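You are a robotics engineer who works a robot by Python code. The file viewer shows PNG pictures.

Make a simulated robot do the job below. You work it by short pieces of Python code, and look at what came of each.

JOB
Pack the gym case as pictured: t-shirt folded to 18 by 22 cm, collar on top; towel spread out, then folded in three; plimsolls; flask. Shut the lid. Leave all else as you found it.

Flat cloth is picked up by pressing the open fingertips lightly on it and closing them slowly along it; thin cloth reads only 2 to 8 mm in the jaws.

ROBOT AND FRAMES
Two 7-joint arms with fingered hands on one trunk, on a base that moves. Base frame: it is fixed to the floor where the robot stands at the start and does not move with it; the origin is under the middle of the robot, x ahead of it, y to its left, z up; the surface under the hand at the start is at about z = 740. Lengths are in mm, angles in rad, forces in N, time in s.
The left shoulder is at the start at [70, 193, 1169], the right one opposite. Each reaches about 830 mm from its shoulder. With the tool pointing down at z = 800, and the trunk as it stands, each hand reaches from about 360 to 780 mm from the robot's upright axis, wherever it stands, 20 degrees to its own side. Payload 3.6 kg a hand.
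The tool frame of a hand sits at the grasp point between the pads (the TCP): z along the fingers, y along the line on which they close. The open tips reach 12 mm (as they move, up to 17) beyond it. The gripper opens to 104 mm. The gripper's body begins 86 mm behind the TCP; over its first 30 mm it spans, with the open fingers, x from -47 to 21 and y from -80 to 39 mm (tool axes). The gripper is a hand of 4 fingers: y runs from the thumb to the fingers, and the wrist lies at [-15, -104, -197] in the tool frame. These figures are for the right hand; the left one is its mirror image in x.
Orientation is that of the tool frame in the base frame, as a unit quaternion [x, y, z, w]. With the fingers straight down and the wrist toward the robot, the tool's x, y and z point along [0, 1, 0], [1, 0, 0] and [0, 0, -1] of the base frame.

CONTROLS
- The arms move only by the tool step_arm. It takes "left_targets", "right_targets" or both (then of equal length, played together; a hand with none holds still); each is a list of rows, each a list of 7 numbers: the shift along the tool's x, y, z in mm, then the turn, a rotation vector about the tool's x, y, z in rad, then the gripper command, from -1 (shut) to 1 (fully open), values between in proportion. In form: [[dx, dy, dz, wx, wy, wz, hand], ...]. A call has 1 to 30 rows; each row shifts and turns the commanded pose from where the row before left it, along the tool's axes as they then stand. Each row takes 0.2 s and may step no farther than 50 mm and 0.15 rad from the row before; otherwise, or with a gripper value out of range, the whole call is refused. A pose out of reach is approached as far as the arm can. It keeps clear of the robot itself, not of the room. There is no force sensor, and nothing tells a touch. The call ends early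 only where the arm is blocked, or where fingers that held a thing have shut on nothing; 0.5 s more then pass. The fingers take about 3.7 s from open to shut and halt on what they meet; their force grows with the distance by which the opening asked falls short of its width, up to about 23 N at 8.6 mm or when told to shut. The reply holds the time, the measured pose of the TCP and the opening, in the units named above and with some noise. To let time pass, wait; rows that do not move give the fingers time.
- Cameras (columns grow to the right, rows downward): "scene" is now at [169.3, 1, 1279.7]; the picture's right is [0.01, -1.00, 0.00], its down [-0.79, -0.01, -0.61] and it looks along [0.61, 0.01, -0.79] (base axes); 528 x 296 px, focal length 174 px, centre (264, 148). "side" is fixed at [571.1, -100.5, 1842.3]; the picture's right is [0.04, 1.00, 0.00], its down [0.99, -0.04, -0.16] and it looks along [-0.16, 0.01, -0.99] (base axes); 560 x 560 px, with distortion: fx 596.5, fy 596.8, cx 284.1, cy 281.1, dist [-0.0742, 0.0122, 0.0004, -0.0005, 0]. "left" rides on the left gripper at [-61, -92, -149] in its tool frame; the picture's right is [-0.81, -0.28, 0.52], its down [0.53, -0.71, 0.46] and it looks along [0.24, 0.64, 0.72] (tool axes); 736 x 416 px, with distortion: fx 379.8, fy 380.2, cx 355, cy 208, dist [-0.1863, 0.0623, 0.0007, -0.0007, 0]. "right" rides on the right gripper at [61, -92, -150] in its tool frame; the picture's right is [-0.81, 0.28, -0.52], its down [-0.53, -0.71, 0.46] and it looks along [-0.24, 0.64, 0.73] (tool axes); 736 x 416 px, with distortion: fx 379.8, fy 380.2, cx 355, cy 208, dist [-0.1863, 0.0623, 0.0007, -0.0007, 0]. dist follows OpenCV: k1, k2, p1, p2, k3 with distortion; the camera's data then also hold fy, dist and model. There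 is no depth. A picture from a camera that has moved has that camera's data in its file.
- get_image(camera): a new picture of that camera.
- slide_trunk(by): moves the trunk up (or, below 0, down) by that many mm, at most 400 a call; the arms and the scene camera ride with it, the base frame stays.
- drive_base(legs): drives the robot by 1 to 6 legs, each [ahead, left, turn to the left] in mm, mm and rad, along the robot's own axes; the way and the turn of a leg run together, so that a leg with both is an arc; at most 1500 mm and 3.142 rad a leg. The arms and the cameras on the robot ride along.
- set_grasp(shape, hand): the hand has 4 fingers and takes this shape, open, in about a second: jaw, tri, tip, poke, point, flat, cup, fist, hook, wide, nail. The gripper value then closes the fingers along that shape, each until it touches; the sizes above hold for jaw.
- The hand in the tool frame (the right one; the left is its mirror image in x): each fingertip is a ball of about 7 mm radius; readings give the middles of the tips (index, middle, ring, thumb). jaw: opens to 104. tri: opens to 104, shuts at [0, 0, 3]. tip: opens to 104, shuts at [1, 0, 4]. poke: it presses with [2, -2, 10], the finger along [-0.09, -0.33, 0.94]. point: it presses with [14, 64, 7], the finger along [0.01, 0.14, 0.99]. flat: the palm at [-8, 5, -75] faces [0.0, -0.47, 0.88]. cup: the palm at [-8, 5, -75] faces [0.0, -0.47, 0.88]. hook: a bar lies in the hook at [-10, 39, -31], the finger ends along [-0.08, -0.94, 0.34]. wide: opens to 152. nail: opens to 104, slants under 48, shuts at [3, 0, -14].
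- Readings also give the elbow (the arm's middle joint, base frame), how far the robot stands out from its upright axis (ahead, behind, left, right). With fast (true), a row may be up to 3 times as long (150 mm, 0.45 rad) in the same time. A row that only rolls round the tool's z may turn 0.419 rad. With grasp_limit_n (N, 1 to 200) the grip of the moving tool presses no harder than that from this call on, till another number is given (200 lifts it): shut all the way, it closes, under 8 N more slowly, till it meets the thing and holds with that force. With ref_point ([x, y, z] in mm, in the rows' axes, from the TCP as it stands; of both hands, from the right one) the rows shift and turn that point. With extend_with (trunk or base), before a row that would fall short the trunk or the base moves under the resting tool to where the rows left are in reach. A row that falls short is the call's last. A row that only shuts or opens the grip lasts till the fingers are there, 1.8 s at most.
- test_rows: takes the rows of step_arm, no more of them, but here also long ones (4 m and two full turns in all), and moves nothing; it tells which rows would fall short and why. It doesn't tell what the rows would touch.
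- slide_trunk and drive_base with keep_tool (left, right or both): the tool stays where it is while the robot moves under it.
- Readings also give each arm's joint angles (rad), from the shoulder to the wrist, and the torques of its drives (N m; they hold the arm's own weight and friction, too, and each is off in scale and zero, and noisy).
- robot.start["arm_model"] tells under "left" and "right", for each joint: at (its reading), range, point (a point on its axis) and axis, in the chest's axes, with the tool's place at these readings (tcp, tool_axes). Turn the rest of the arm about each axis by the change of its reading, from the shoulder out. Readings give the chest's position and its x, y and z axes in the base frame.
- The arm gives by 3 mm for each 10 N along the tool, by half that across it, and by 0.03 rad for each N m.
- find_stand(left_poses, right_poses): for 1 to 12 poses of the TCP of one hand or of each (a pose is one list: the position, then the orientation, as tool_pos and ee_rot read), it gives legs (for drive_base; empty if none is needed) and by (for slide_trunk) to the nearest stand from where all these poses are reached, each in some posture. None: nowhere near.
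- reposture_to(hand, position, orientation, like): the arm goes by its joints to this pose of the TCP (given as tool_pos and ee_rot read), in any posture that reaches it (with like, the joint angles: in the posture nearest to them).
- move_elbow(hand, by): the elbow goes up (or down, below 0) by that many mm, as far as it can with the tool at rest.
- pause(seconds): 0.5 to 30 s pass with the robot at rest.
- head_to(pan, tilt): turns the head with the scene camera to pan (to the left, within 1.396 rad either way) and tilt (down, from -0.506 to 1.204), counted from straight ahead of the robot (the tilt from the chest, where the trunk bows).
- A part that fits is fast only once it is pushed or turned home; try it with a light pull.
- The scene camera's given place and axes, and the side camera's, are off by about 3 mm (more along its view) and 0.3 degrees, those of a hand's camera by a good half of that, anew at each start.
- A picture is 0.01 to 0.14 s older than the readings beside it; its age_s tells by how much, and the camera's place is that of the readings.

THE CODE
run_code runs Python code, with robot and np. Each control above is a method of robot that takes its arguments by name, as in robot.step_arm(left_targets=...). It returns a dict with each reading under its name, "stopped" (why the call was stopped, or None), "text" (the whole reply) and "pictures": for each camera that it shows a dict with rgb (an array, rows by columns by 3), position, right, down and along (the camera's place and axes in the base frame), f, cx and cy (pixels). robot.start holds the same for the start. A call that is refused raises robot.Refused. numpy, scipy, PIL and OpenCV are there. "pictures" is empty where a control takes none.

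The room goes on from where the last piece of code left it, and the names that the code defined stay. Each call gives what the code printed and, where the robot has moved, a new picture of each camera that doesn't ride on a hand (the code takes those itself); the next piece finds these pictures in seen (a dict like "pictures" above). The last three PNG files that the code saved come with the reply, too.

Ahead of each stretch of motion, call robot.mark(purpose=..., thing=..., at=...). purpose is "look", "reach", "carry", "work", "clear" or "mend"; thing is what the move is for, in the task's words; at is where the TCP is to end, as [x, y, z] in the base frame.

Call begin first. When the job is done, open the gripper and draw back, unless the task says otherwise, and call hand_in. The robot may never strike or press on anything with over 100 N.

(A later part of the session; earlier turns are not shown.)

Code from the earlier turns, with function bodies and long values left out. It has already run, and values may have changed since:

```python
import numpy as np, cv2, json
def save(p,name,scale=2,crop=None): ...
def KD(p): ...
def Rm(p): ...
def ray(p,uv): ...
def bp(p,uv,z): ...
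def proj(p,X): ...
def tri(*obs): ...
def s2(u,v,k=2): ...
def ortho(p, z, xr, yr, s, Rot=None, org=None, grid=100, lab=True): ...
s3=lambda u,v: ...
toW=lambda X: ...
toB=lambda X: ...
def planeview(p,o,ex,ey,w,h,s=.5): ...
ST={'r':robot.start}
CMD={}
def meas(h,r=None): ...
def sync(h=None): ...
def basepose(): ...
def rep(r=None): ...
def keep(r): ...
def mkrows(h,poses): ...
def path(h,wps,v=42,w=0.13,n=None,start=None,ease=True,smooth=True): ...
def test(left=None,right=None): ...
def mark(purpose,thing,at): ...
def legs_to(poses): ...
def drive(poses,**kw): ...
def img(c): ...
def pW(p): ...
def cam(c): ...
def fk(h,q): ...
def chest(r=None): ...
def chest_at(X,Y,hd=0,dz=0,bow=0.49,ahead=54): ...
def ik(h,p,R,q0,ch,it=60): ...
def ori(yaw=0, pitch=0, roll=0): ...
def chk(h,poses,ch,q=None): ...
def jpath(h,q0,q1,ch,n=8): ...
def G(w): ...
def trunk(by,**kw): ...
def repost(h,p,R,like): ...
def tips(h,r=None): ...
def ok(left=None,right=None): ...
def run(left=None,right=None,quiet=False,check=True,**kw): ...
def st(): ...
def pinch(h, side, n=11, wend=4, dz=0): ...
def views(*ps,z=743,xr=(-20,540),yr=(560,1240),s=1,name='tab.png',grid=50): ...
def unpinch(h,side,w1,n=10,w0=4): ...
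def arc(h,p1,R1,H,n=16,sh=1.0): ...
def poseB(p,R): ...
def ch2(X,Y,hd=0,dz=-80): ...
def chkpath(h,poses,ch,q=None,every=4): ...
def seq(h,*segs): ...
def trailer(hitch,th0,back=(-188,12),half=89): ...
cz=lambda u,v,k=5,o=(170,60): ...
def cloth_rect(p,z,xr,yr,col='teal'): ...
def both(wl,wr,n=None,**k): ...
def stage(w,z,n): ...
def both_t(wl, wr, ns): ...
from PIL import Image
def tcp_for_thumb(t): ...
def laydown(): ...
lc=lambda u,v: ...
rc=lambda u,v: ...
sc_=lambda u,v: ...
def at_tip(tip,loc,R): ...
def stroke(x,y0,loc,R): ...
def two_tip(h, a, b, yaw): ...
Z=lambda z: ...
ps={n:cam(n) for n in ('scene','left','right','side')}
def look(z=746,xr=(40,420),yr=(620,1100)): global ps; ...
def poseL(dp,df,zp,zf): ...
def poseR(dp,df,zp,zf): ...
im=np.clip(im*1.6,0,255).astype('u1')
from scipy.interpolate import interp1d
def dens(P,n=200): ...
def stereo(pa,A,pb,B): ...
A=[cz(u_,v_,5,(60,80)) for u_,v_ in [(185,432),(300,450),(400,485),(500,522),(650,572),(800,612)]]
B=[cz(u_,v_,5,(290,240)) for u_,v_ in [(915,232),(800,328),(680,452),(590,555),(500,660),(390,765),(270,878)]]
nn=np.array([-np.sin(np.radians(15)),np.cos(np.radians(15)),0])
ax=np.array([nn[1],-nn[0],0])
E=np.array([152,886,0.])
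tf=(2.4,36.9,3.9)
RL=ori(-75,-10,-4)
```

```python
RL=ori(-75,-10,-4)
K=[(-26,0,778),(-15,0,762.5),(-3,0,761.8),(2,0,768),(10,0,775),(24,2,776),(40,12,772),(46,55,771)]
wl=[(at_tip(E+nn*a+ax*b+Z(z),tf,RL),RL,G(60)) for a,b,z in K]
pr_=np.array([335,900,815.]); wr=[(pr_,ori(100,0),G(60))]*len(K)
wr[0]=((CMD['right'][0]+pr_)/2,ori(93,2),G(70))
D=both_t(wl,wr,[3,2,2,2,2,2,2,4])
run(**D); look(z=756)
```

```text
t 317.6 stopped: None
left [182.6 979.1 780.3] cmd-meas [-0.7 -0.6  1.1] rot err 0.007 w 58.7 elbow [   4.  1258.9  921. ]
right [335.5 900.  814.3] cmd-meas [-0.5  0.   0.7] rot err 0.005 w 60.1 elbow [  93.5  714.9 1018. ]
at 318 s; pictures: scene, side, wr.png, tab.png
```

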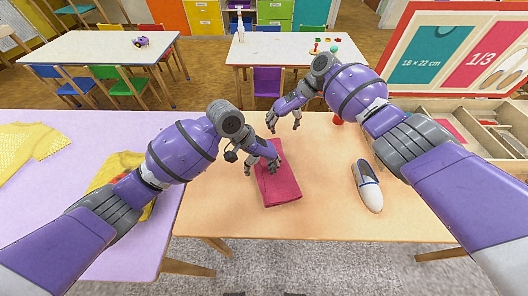

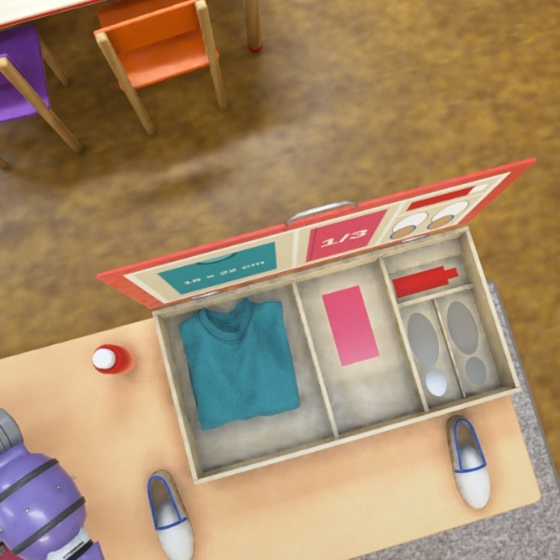

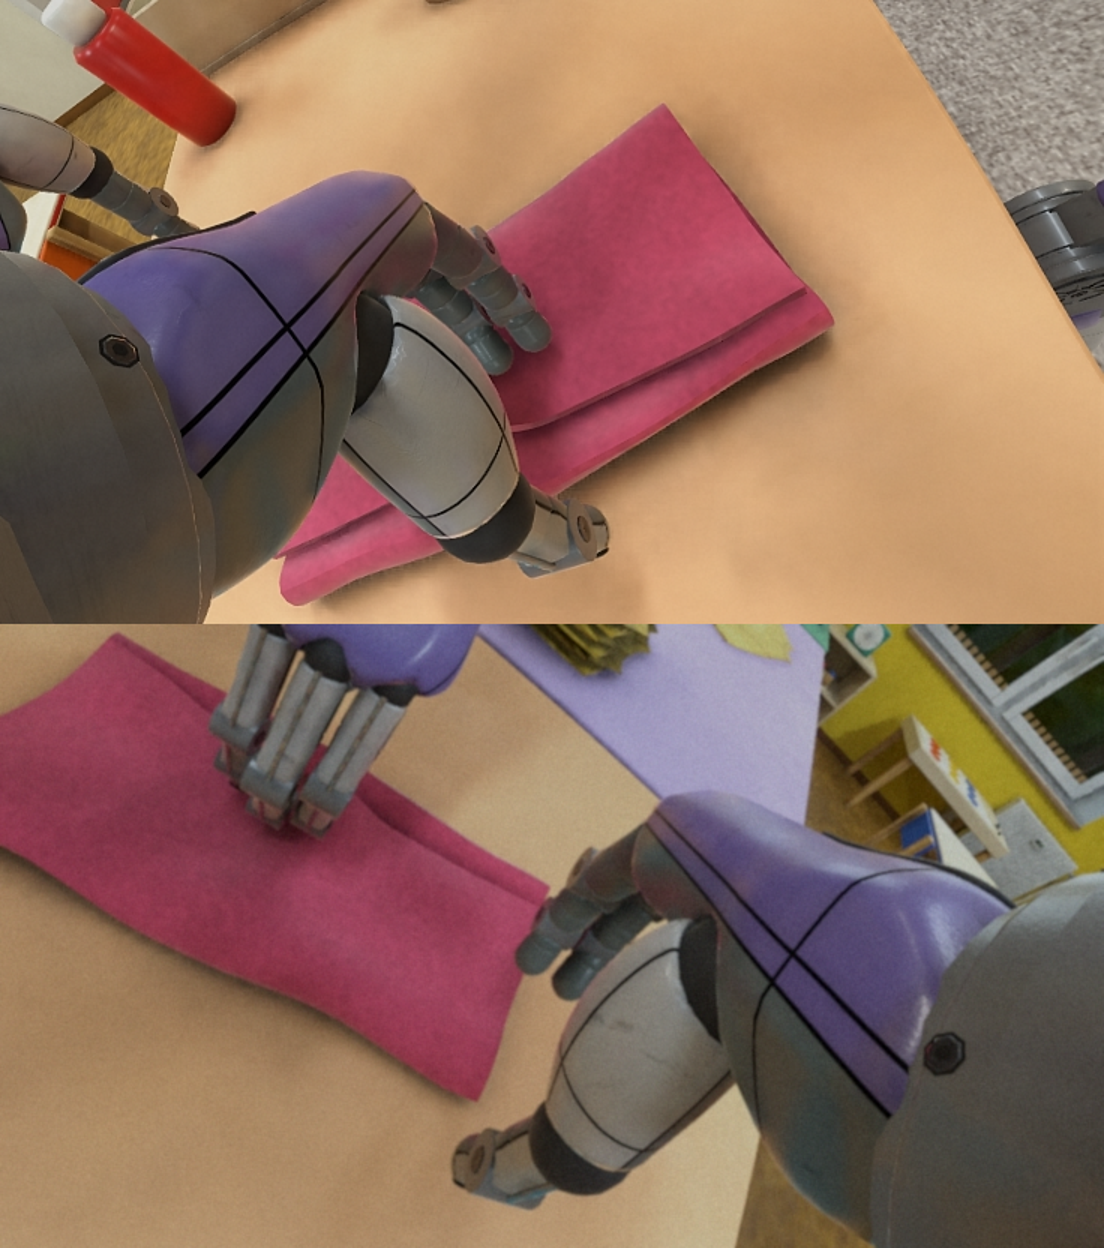

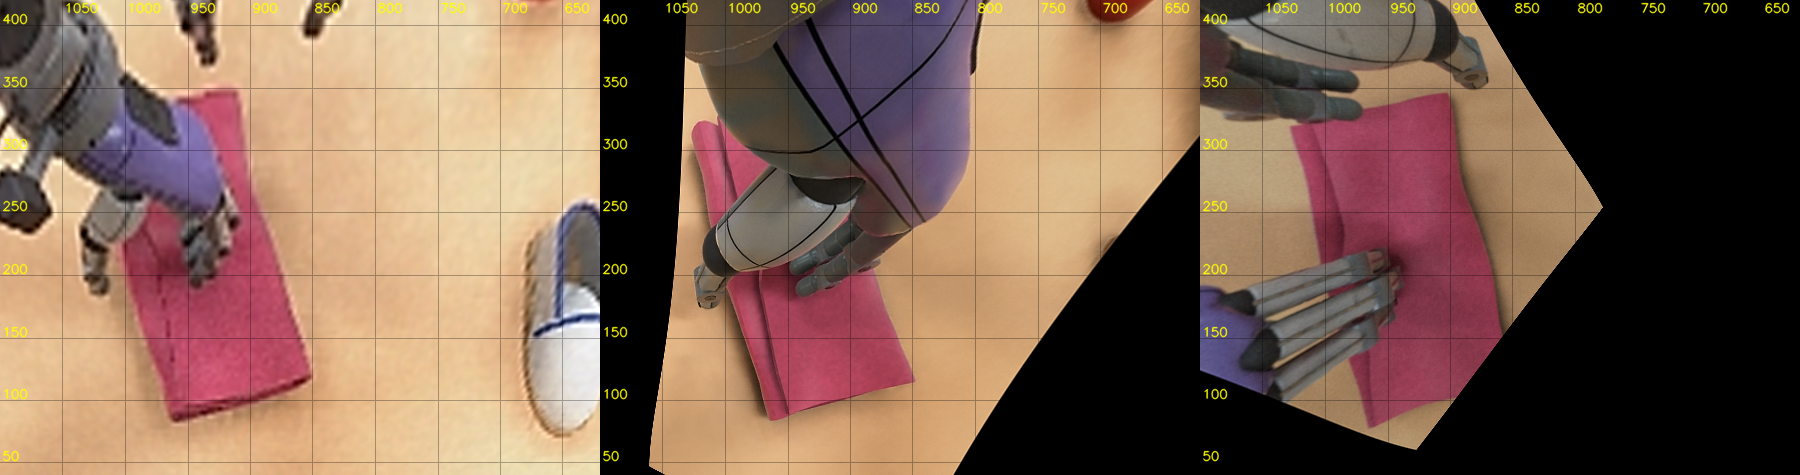

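```python
print(chest(), basepose())
for u_,v_ in [(1003,215),(1090,190)]:
    v=ray(ps['left'],s2(u_,v_,1.5)); o=np.array(ps['left']['position']); print([(o+v*(y-o[1])/v[1]).round() for y in (900,860,820)], v.round(2))
for X_,Y_,hd,dz in [(-232,260,0,-25),(-232,260,0,-80),(-232,200,14,-25),(-232,200,14,-70),(-210,230,8,-60)]:
    print('---',X_,Y_,hd,dz); c_=ch2(X_,Y_,hd,dz)
    chk('left',[((290,250,765),ori(-90,0)),((290,250,865),ori(-90,0))],c_,q=ST['r']['left_joint angles'])
    chk('right',[((425,250,765),ori(90,0)),((425,250,865),ori(90,0))],c_,q=ST['r']['right_joint angles'])
```

```text
(array([-206.2,  961. , 1154.5]), array([[ 0.9, -0. ,  0.5],
       [ 0. ,  1. ,  0. ],
       [-0.5,  0. ,  0.9]])) (np.float64(-263.68659285161715), np.float64(960.3921234320413), np.float64(0.0009732045705588277))
[array([-36., 900., 651.]), array([-85., 860., 558.]), array([-133.,  820.,  464.])] [-0.4 -0.3 -0.8]
[array([-77., 900., 650.]), array([-139.,  860.,  557.]), array([-200.,  820.,  463.])] [-0.5 -0.3 -0.8]
--- -232 260 0 -25
l [290. 250. 765.] err 0 0.00 margin 0.77 j2 q [ 1.41  0.37 -1.06  1.34  1.39 -1.17 -0.87] elbow [ 85. 542. 967.] wrist [305. 354. 962.]
l [290. 250. 865.] err 0 0.00 margin 0.78 j6 q [ 1.63  0.45 -1.15  1.5   1.54 -1.22 -0.69] elbow [ 110.  566. 1027.] wrist [ 305.  354. 1062.]
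r [425. 250. 765.] err 29 0.02 margin 0.30 j4 q [ 1.67 -0.01 -0.86  0.33  1.42 -1.27 -1.47] elbow [ 136.   93. 1037.] wrist [411. 147. 965.]
r [425. 250. 865.] err 5 0.00 margin 0.06 j4 q [ 1.92 -0.09 -0.85  0.1   1.47 -1.38 -1.5 ] elbow [ 150.  119. 1112.] wrist [ 434.  145. 1062.]
--- -232 260 0 -80
l [290. 250. 765.] err 0 0.00 margin 0.80 j6 q [ 1.56  0.43 -1.09  1.48  1.44 -1.21 -0.74] elbow [102. 560. 939.] wrist [305. 354. 962.]
l [290. 250. 865.] err 0 0.00 margin 0.74 j6 q [ 1.8   0.48 -1.15  1.57  1.61 -1.27 -0.6 ] elbow [ 126.  574. 1004.] wrist [ 305.  354. 1062.]
r [425. 250. 765.] err 6 0.00 margin 0.27 j4 q [ 1.83 -0.02 -0.86  0.31  1.44 -1.33 -1.44] elbow [ 152.   96. 1014.] wrist [433. 145. 963.]
r [425. 250. 865.] err 0 0.00 margin 0.47 j2 q [ 1.96  0.07 -0.97  0.51  1.58 -1.45 -1.23] elbow [ 161.   70. 1050.] wrist [ 440.  146. 1062.]
--- -232 200 14 -25
l [290. 250. 765.] err 0 0.00 margin 0.55 j2 q [ 1.51  0.15 -1.15  1.08  1.5  -1.22 -1.11] elbow [ 50. 490. 985.] wrist [305. 354. 962.]
l [290. 250. 865.] err 0 0.00 margin 0.63 j2 q [ 1.7   0.22 -1.21  1.26  1.63 -1.29 -0.92] elbow [  67.  517. 1039.] wrist [ 305.  354. 1062.]
r [425. 250. 765.] err 0 0.00 margin 0.52 j4 q [ 1.59  0.24 -0.82  0.55  1.44 -1.22 -1.3 ] elbow [ 173.   49. 1017.] wrist [440. 146. 962.]
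r [425. 250. 865.] err 0 0.00 margin 0.69 j6 q [ 1.71  0.38 -0.94  0.85  1.54 -1.32 -1.04] elbow [ 185.    9. 1050.] wrist [ 440.  146. 1062.]
--- -232 200 14 -70
l [290. 250. 765.] err 0 0.00 margin 0.60 j2 q [ 1.63  0.2  -1.17  1.21  1.54 -1.25 -0.99] elbow [ 60. 509. 960.] wrist [305. 354. 962.]
l [290. 250. 865.] err 0 0.00 margin 0.65 j2 q [ 1.83  0.25 -1.21  1.32  1.68 -1.32 -0.84] elbow [  77.  527. 1018.] wrist [ 305.  354. 1062.]
r [425. 250. 765.] err 0 0.00 margin 0.74 j6 q [ 1.66  0.35 -0.89  0.8   1.48 -1.26 -1.12] elbow [181.  18. 978.] wrist [440. 146. 962.]
r [425. 250. 865.] err 0 0.00 margin 0.65 j6 q [ 1.82  0.43 -0.99  0.96  1.59 -1.35 -0.94] elbow [ 195.   -4. 1026.] wrist [ 440.  146. 1062.]
--- -210 230 8 -60
l [290. 250. 765.] err 0 0.00 margin 0.74 j2 q [ 1.53  0.33 -1.15  1.42  1.45 -1.21 -0.84] elbow [ 87. 544. 951.] wrist [305. 354. 962.]
l [290. 250. 865.] err 0 0.00 margin 0.75 j6 q [ 1.76  0.39 -1.2   1.54  1.61 -1.26 -0.68] elbow [ 110.  563. 1014.] wrist [ 305.  354. 1062.]
r [425. 250. 765.] err 0 0.00 margin 0.70 j2 q [ 1.63  0.3  -0.94  0.83  1.49 -1.26 -1.14] elbow [179.  21. 981.] wrist [440. 146. 962.]
r [425. 250. 865.] err 0 0.00 margin 0.66 j6 q [ 1.8   0.39 -1.03  1.    1.61 -1.35 -0.96] elbow [ 194.   -3. 1029.] wrist [ 440.  146. 1062.]
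at 318 s; pictures: none, as the robot has not moved
```

```python
RL=ori(-76,0); RR=ori(103,0)
pL=np.array([146,917,758.]); pR=np.array([286,951,758.])
mark('reach','folded towel',pL)
D=both_t([(CMD['left'][0]+[-12,-22,8],ori(-75.5,-6,-2),G(58)),(pL+[0,3,20],RL,G(58)),(pL+[0,0,7],RL),(pL,RL)],[(CMD['right'][0]+[-20,20,-12],ori(101,0),G(58)),(pR+[0,0,20],RR,G(58)),(pR+[0,0,7],RR),(pR,RR)],[2,3,2,2])
L,Rr=D['left'],D['right']
c=dict(CMD); CMD['left']=list(L[-1]); CMD['right']=list(Rr[-1]); L+=pinch('left',0,n=11); Rr+=pinch('right',0,n=11); CMD.update(c)
run(L,Rr); st(); look(z=752)
```

```text
t 323.0 stopped: None
left [146.9 916.4 760.4] cmd-meas [-0.9  0.6 -2.4] rot err 0.004 w 13.0 elbow [ -31.8 1246.9  890. ]
right [285.6 952.4 760.6] cmd-meas [ 0.4 -1.4 -2.6] rot err 0.007 w 13.7 elbow [ 69.9 715.4 974. ]
left tips [[-5.1, 11.8, 4.0], [12.2, 13.4, 2.6], [28.2, 10.4, 1.4], [-0.8, -12.8, 1.2]] 
  W [[144.8, 903.7, 756.5], [162.0, 906.4, 757.8], [176.8, 913.2, 759.0], [143.0, 928.6, 759.2]] tau [8.05, 3.01, 3.4, 2.46, -0.29, -0.23, 0.0]
right tips [[7.5, 16.2, 4.4], [-10.8, 15.8, 2.2], [-27.9, 13.3, 1.5], [0.9, -8.3, 0.5]] 
  W [[274.7, 966.6, 756.3], [292.7, 970.3, 758.5], [309.9, 971.6, 759.3], [286.6, 944.1, 760.1]] tau [14.21, 2.04, 2.45, 2.71, -0.27, -0.16, -0.04]
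at 323 s; pictures: scene, side, wr.png, tab.png
```

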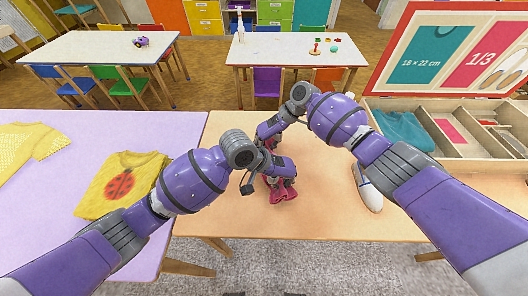

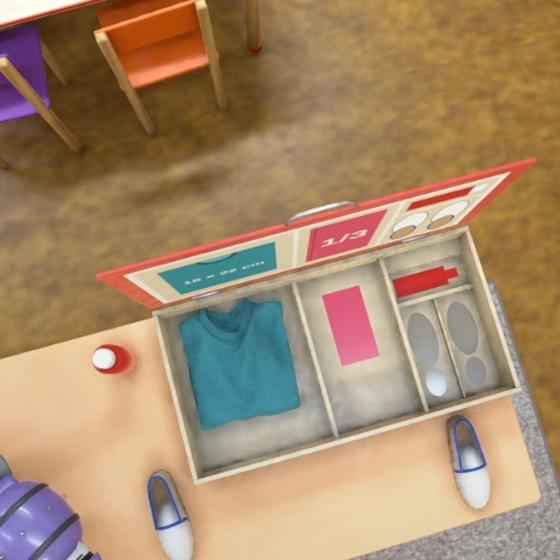

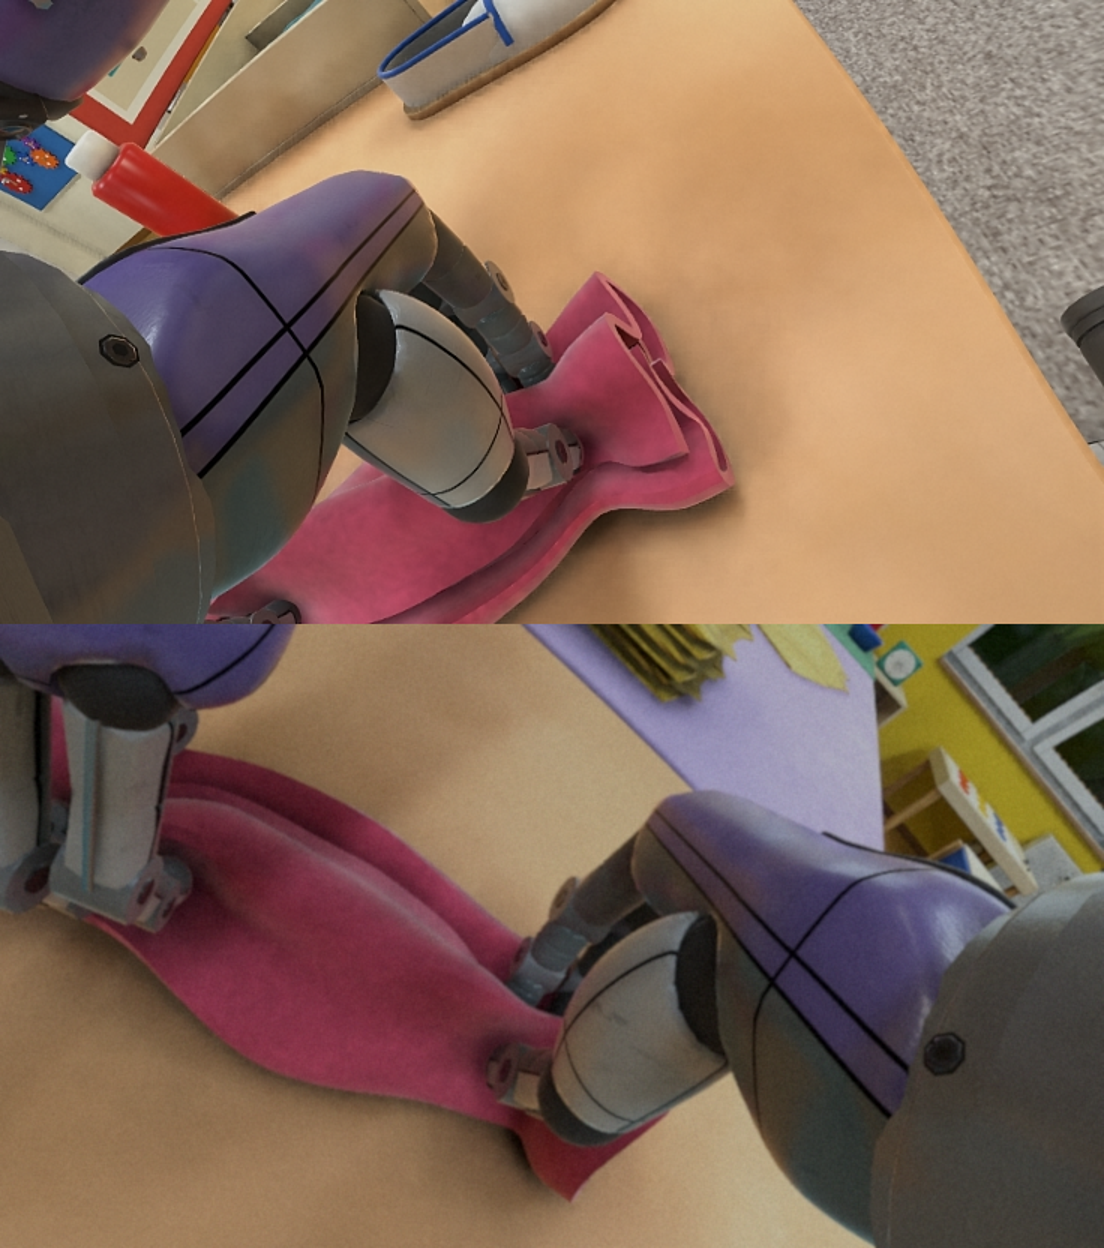

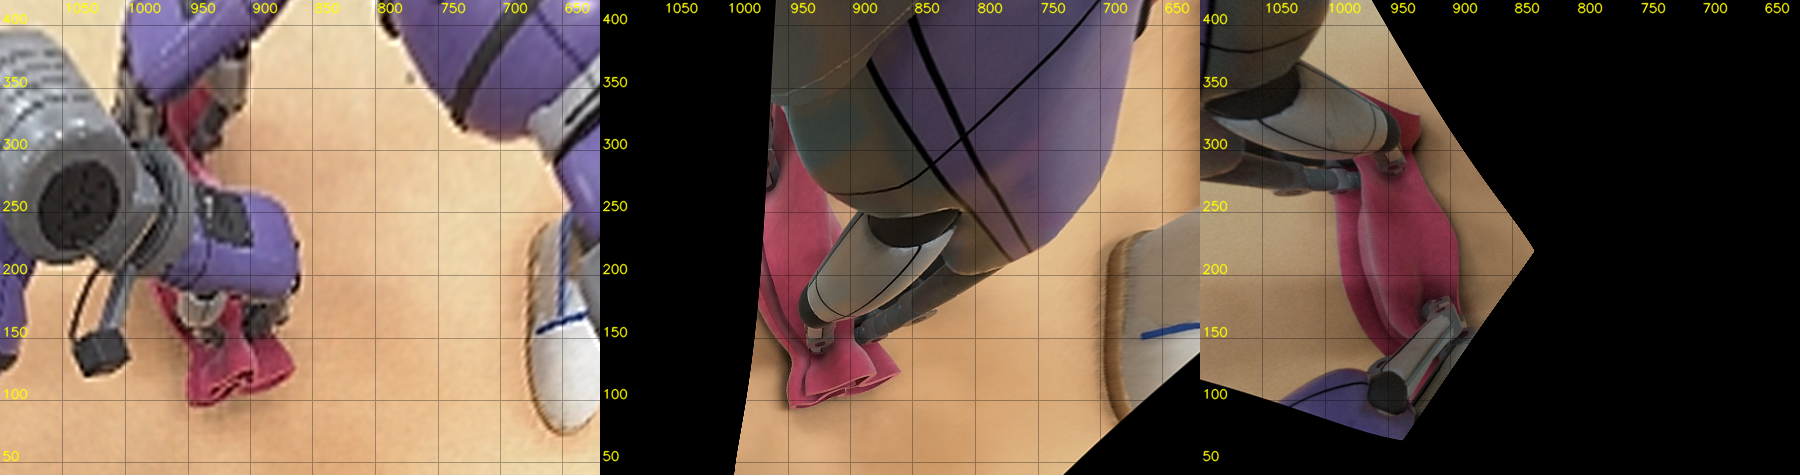

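```python
mark('carry','folded towel into its compartment',(290,248,765))
def pair(c_,ang,z,half=72):
    a=np.radians(ang); d=np.array([np.cos(a),np.sin(a),0]); c_=np.array([c_[0],c_[1],z])
    return (c_-d*half,ori(-90+ang,0),-1),(c_+d*half,ori(89+ang,0),-1)
c0=(216,934)
K=[pair(c0,13.6,768),pair((218,932),10,810),pair((232,925),0,858),pair((245,918),-8,872)]
D=both_t([k[0] for k in K],[k[1] for k in K],[2,2,3,2])
run(**D); st(); look(z=850); save(ps['scene'],'b.png',3)
```

```text
t 325.3 stopped: None
left [175.3 928.2 872. ] cmd-meas [-1.6 -0.2  0. ] rot err 0.007 w 7.9 elbow [  41.6 1235.4  949. ]
right [316.4 907.8 871.4] cmd-meas [-0.1  0.2  0.6] rot err 0.001 w 11.5 elbow [  70.5  661.8 1003. ]
left tips [[-5.1, 11.8, 4.0], [10.7, 10.5, 3.3], [27.8, 8.2, 1.3], [-2.2, -10.5, 2.0]] 
  W [[168.6, 917.3, 868.0], [184.4, 916.3, 868.7], [201.6, 916.1, 870.7], [174.7, 938.9, 870.0]] tau [12.93, 1.92, 5.86, 3.01, 0.55, -0.1, 0.12]
right tips [[5.5, 13.8, 4.4], [-10.5, 15.3, 3.0], [-27.9, 11.7, 1.5], [-2.1, -7.6, 0.4]] 
  W [[313.1, 922.3, 867.0], [329.1, 921.3, 868.4], [345.7, 915.1, 869.9], [317.3, 900.0, 871.0]] tau [17.8, 2.2, 5.76, 3.28, -0.01, 0.95, -0.01]
at 326 s; pictures: scene, side, wr.png, tab.png, b.png
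```

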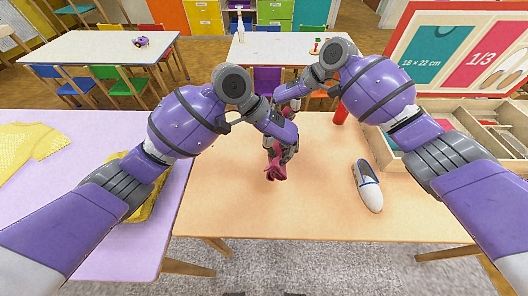

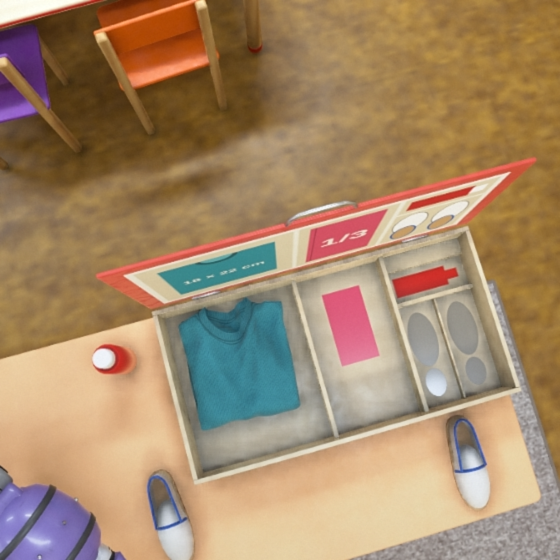

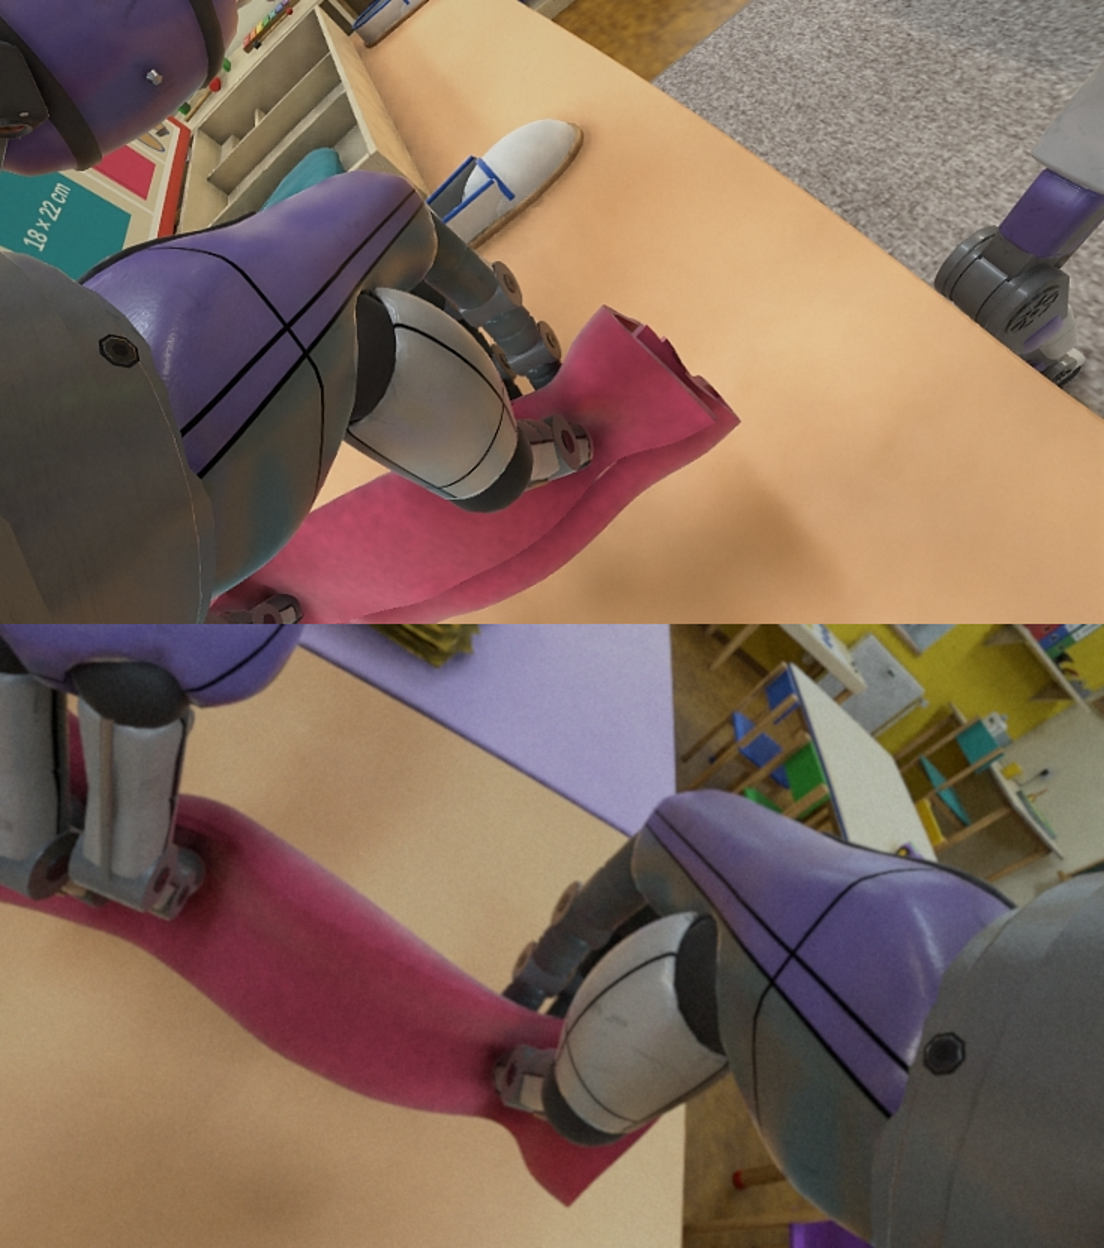

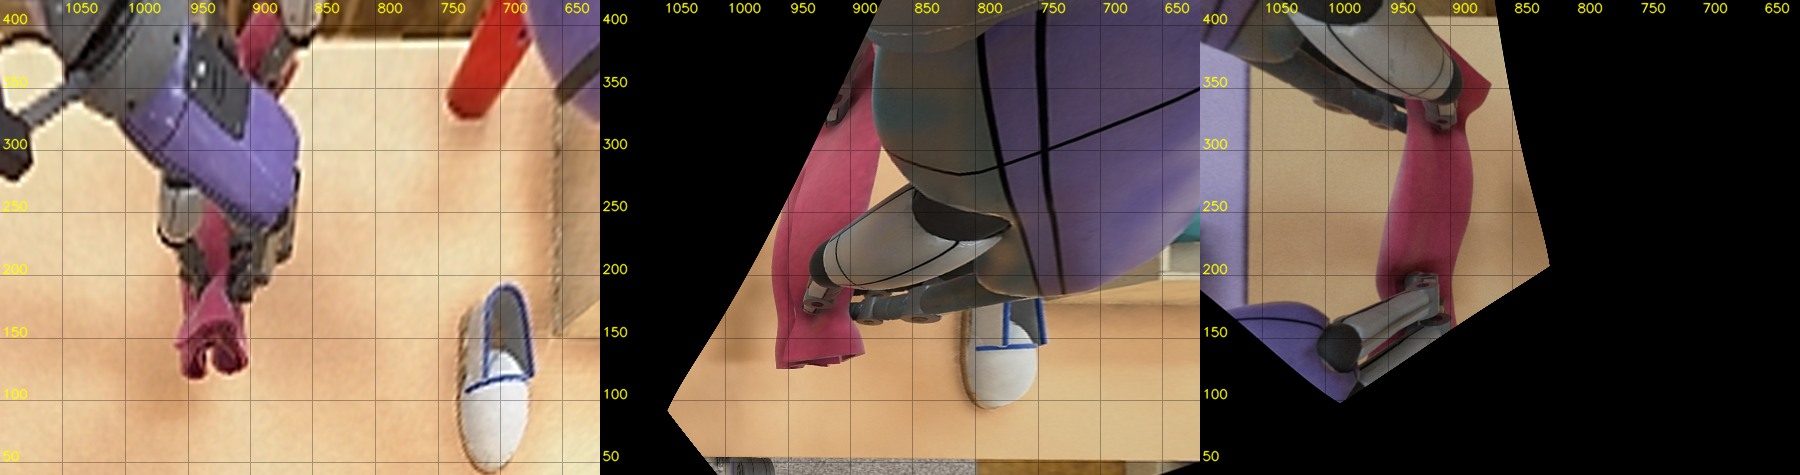

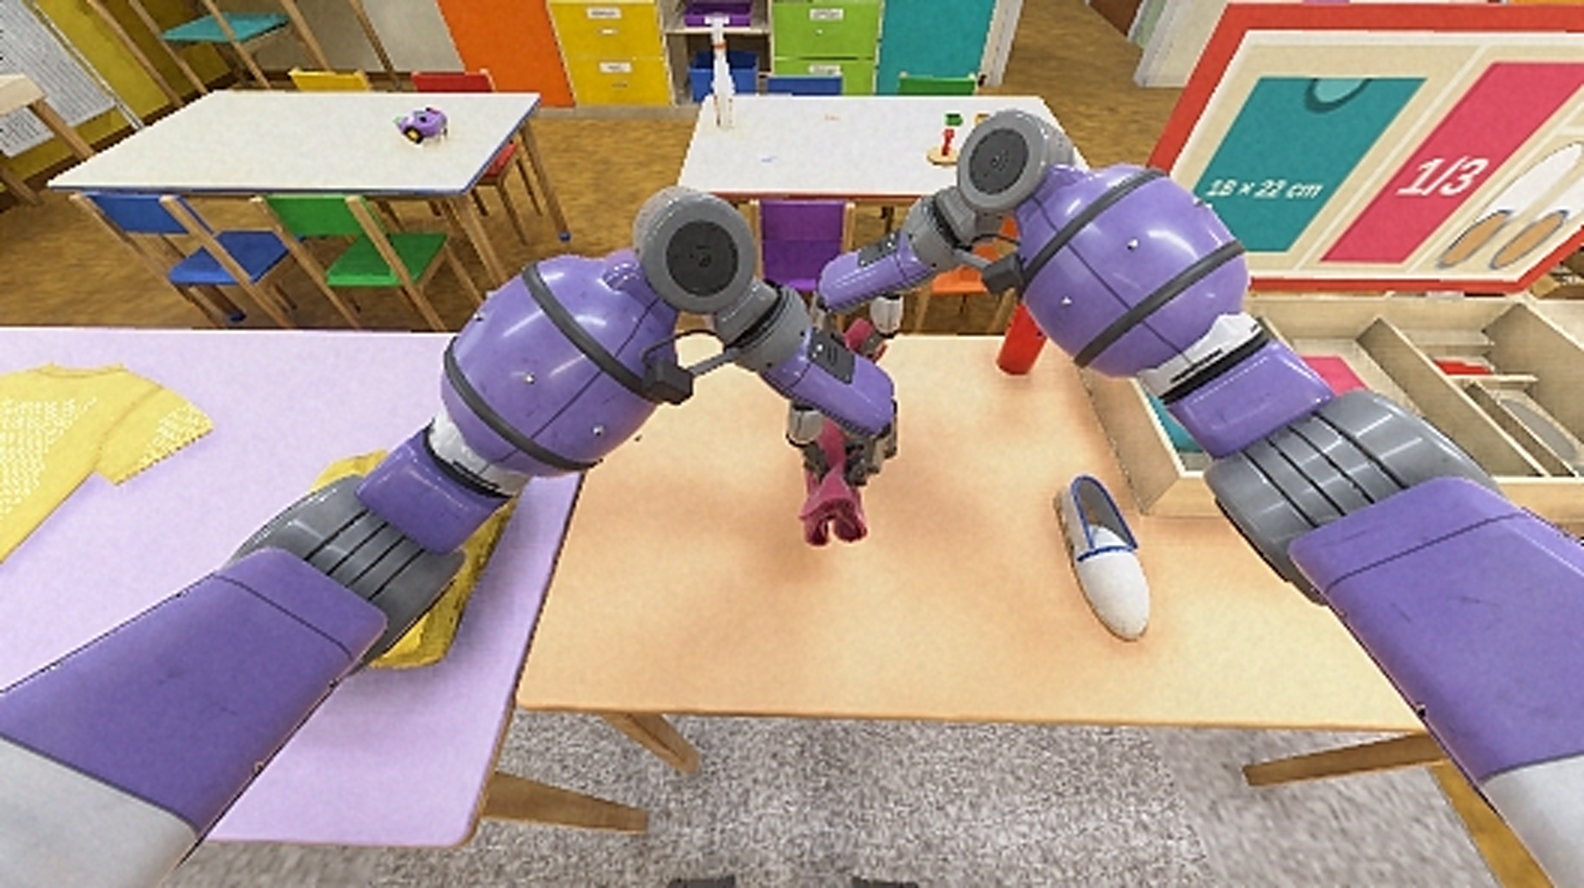

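```python
v=ray(ps['scene'],s2(815,546,3)); o=np.array(ps['scene']['position']); print([(o+v*(x-o[0])/v[0]).round() for x in (125,130,135)])
print(tri((ps['scene'],s2(806,510,3)),(ps['left'],s2(740,421,1.5))))
for X_,Y_,hd,dz in [(-205,200,9,-25),(-195,200,9,-25)]:
    print('---',X_,Y_,hd,dz); c_=ch2(X_,Y_,hd,dz)
    chk('left',[((283,248,765),ori(-90,0))],c_,q=ST['r']['left_joint angles'])
    chk('right',[((425,248,765),ori(89,0))],c_,q=ST['r']['right_joint angles'])
```

```text
[array([125., 946., 833.]), array([130., 946., 823.]), array([135., 945., 813.])]
(array([130.1, 961.7, 876.2]), [array([-2.8,  2. ]), array([-19.8,  -7.9])])
--- -205 200 9 -25
l [283. 248. 765.] err 0 0.00 margin 0.77 j2 q [ 1.42  0.36 -1.12  1.4   1.44 -1.2  -0.94] elbow [ 66. 526. 968.] wrist [298. 352. 962.]
r [425. 248. 765.] err 0 0.00 margin 0.62 j2 q [ 1.56  0.22 -0.91  0.72  1.44 -1.19 -1.18] elbow [ 179.   21. 1004.] wrist [438. 143. 962.]
--- -195 200 9 -25
l [283. 248. 765.] err 0 0.00 margin 0.79 j2 q [ 1.4   0.39 -1.13  1.45  1.43 -1.19 -0.91] elbow [ 71. 532. 966.] wrist [298. 352. 962.]
r [425. 248. 765.] err 0 0.00 margin 0.66 j2 q [ 1.53  0.26 -0.93  0.83  1.44 -1.18 -1.11] elbow [185.   8. 997.] wrist [438. 143. 962.]
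at 326 s; pictures: none, as the robot has not moved
```

```python
K=[pair((250,916),-9,900)]
run(**both_t([k[0] for k in K],[k[1] for k in K],[2]),quiet=True)
drive([(-205,200,9)]); rep()
ps={n:cam(n) for n in ('scene','left','right','side')}
views(ps['scene'],ps['side'],z=790,xr=(150,560),yr=(-20,620),s=.7)
```

```text
base -196.1 205.3 10.48 None
t 335.5 stopped: None
left [246.1 254.  898.6] cmd-meas [0. 0. 0.] rot err 0.000 w 3.2 elbow [ 68.5 529.6 962. ]
right [389.  256.7 899.2] cmd-meas [0. 0. 0.] rot err 0.000 w 9.0 elbow [ 192.1  -26.6 1016. ]
at 336 s; pictures: scene, side, tab.png
```

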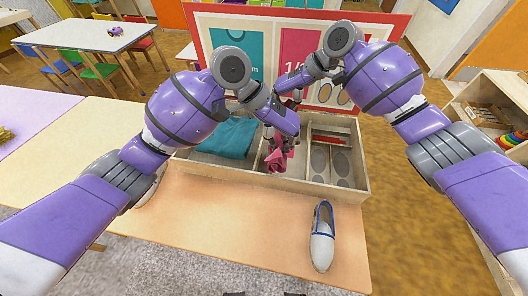

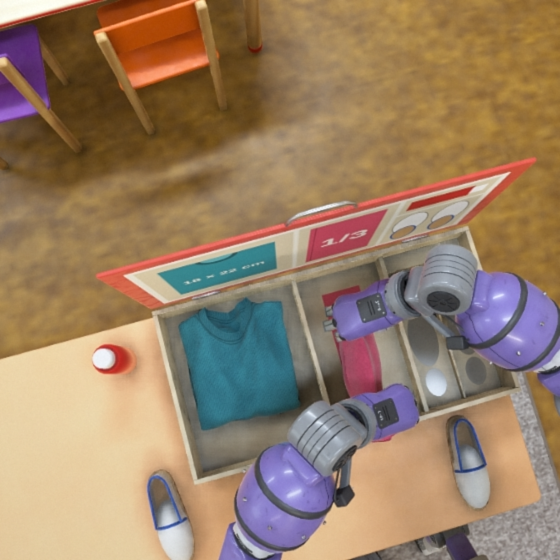

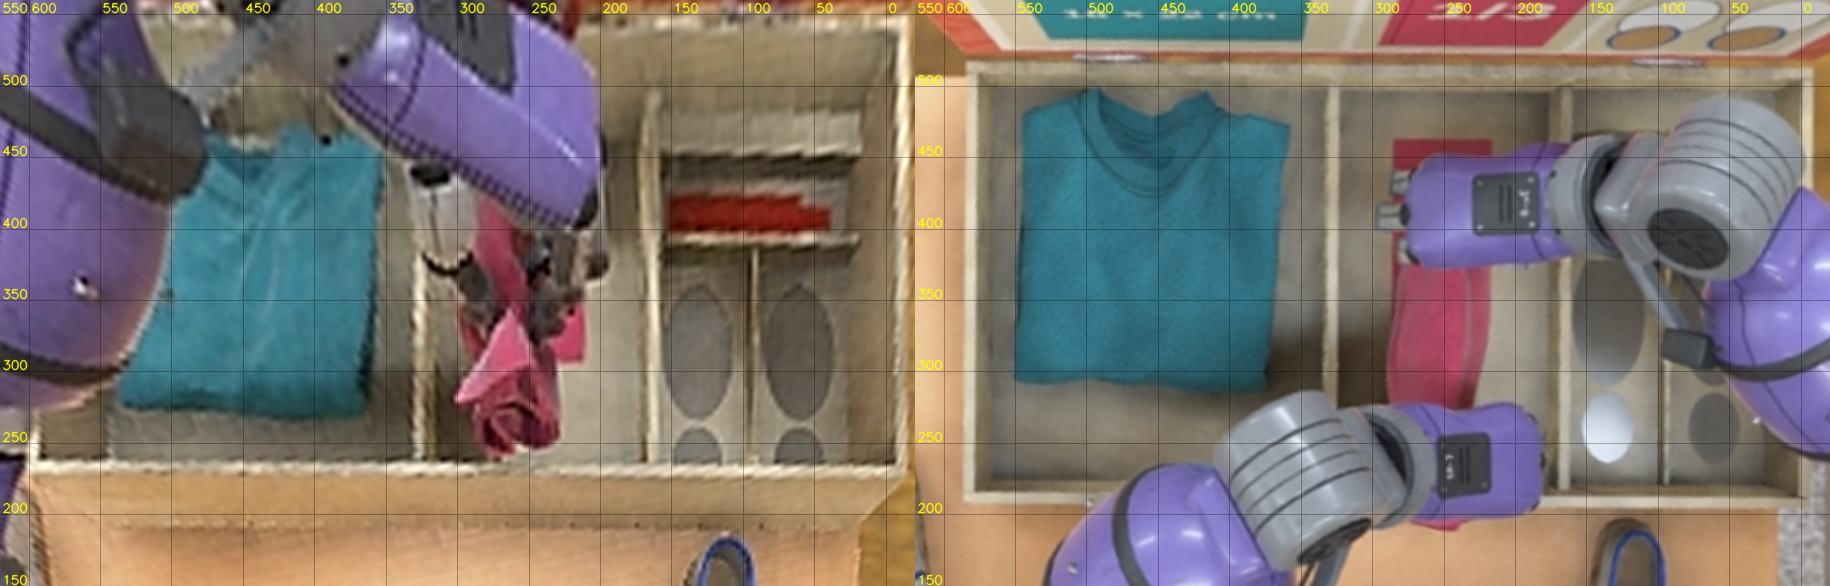

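```python
Image.fromarray(np.vstack([ps['left']['rgb'],ps['right']['rgb']])).resize((736*3//2,416*3)).save('wr.png')
Image.fromarray(ps['scene']['rgb'][115:185,250:310]).resize((900,1050),Image.BICUBIC).save('c.png'); st()
```

```text
left tips [[-1.5, 10.2, 3.9], [11.2, 10.2, 4.9], [28.2, 6.5, 0.7], [1.9, -11.6, 2.9]] 
  W [[244.8, 243.7, 894.7], [257.5, 244.0, 893.7], [274.4, 248.0, 897.8], [247.8, 265.6, 895.7]] tau [13.45, 2.26, 5.84, 2.17, 0.18, 0.18, 0.05]
right tips [[5.7, 14.3, 6.0], [-11.4, 14.6, 3.9], [-28.4, 10.2, 1.7], [-0.1, -8.4, 2.6]] 
  W [[383.1, 270.9, 893.2], [400.2, 271.4, 895.3], [417.3, 267.1, 897.5], [389.1, 248.3, 896.6]] tau [17.44, 1.23, 5.15, 3.25, 0.33, 0.71, -0.01]
at 336 s; pictures: wr.png, c.png
```

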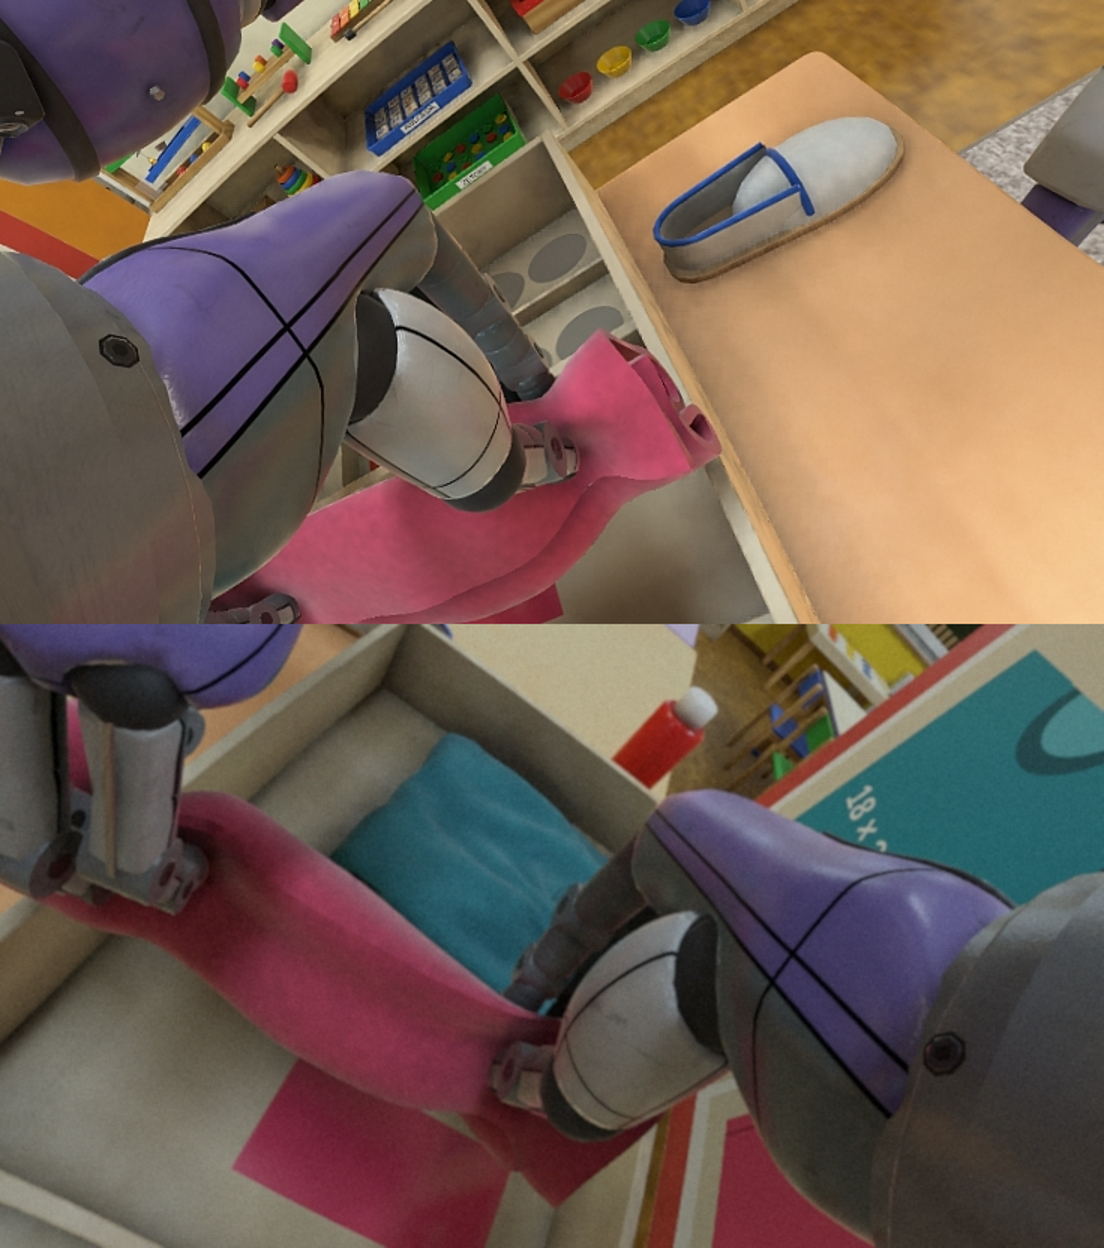

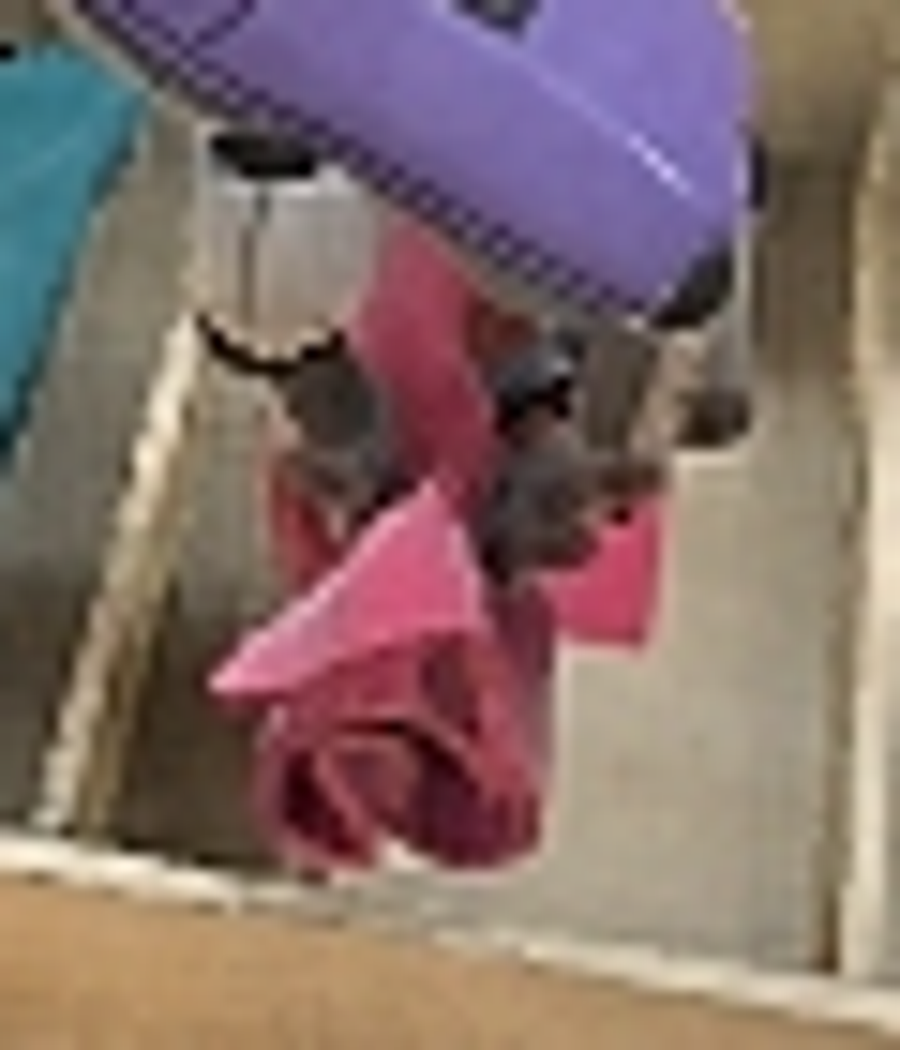

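```python
def pr2(x,z,y=248): return pair((x+71.5,y),0,z,71.5)
K=[pr2(272,868,250),pr2(278,820),pr2(278,800),pr2(299,788)]
D=both_t([k[0] for k in K],[k[1] for k in K],[2,2,2,3])
run(**D)
def look2():
    global ps
    ps={n:cam(n) for n in ('scene','left','right','side')}
    Image.fromarray(np.vstack([ps['left']['rgb'],ps['right']['rgb']])).resize((736*3//2,416*3)).save('wr.png')
    views(ps['scene'],ps['side'],ps['left'],ps['right'],z=752,xr=(190,530),yr=(140,360),s=.5)
look2()
```

```text
t 337.8 stopped: None
left [298.8 247.6 788.6] cmd-meas [ 0.2  0.4 -0.6] rot err 0.004 w 3.2 elbow [ 66.9 497.1 943. ]
right [441.3 248.4 788.1] cmd-meas [ 0.7 -0.4 -0.1] rot err 0.004 w 8.6 elbow [ 191.9   23.9 1004. ]
at 338 s; pictures: scene, side, wr.png, tab.png
```

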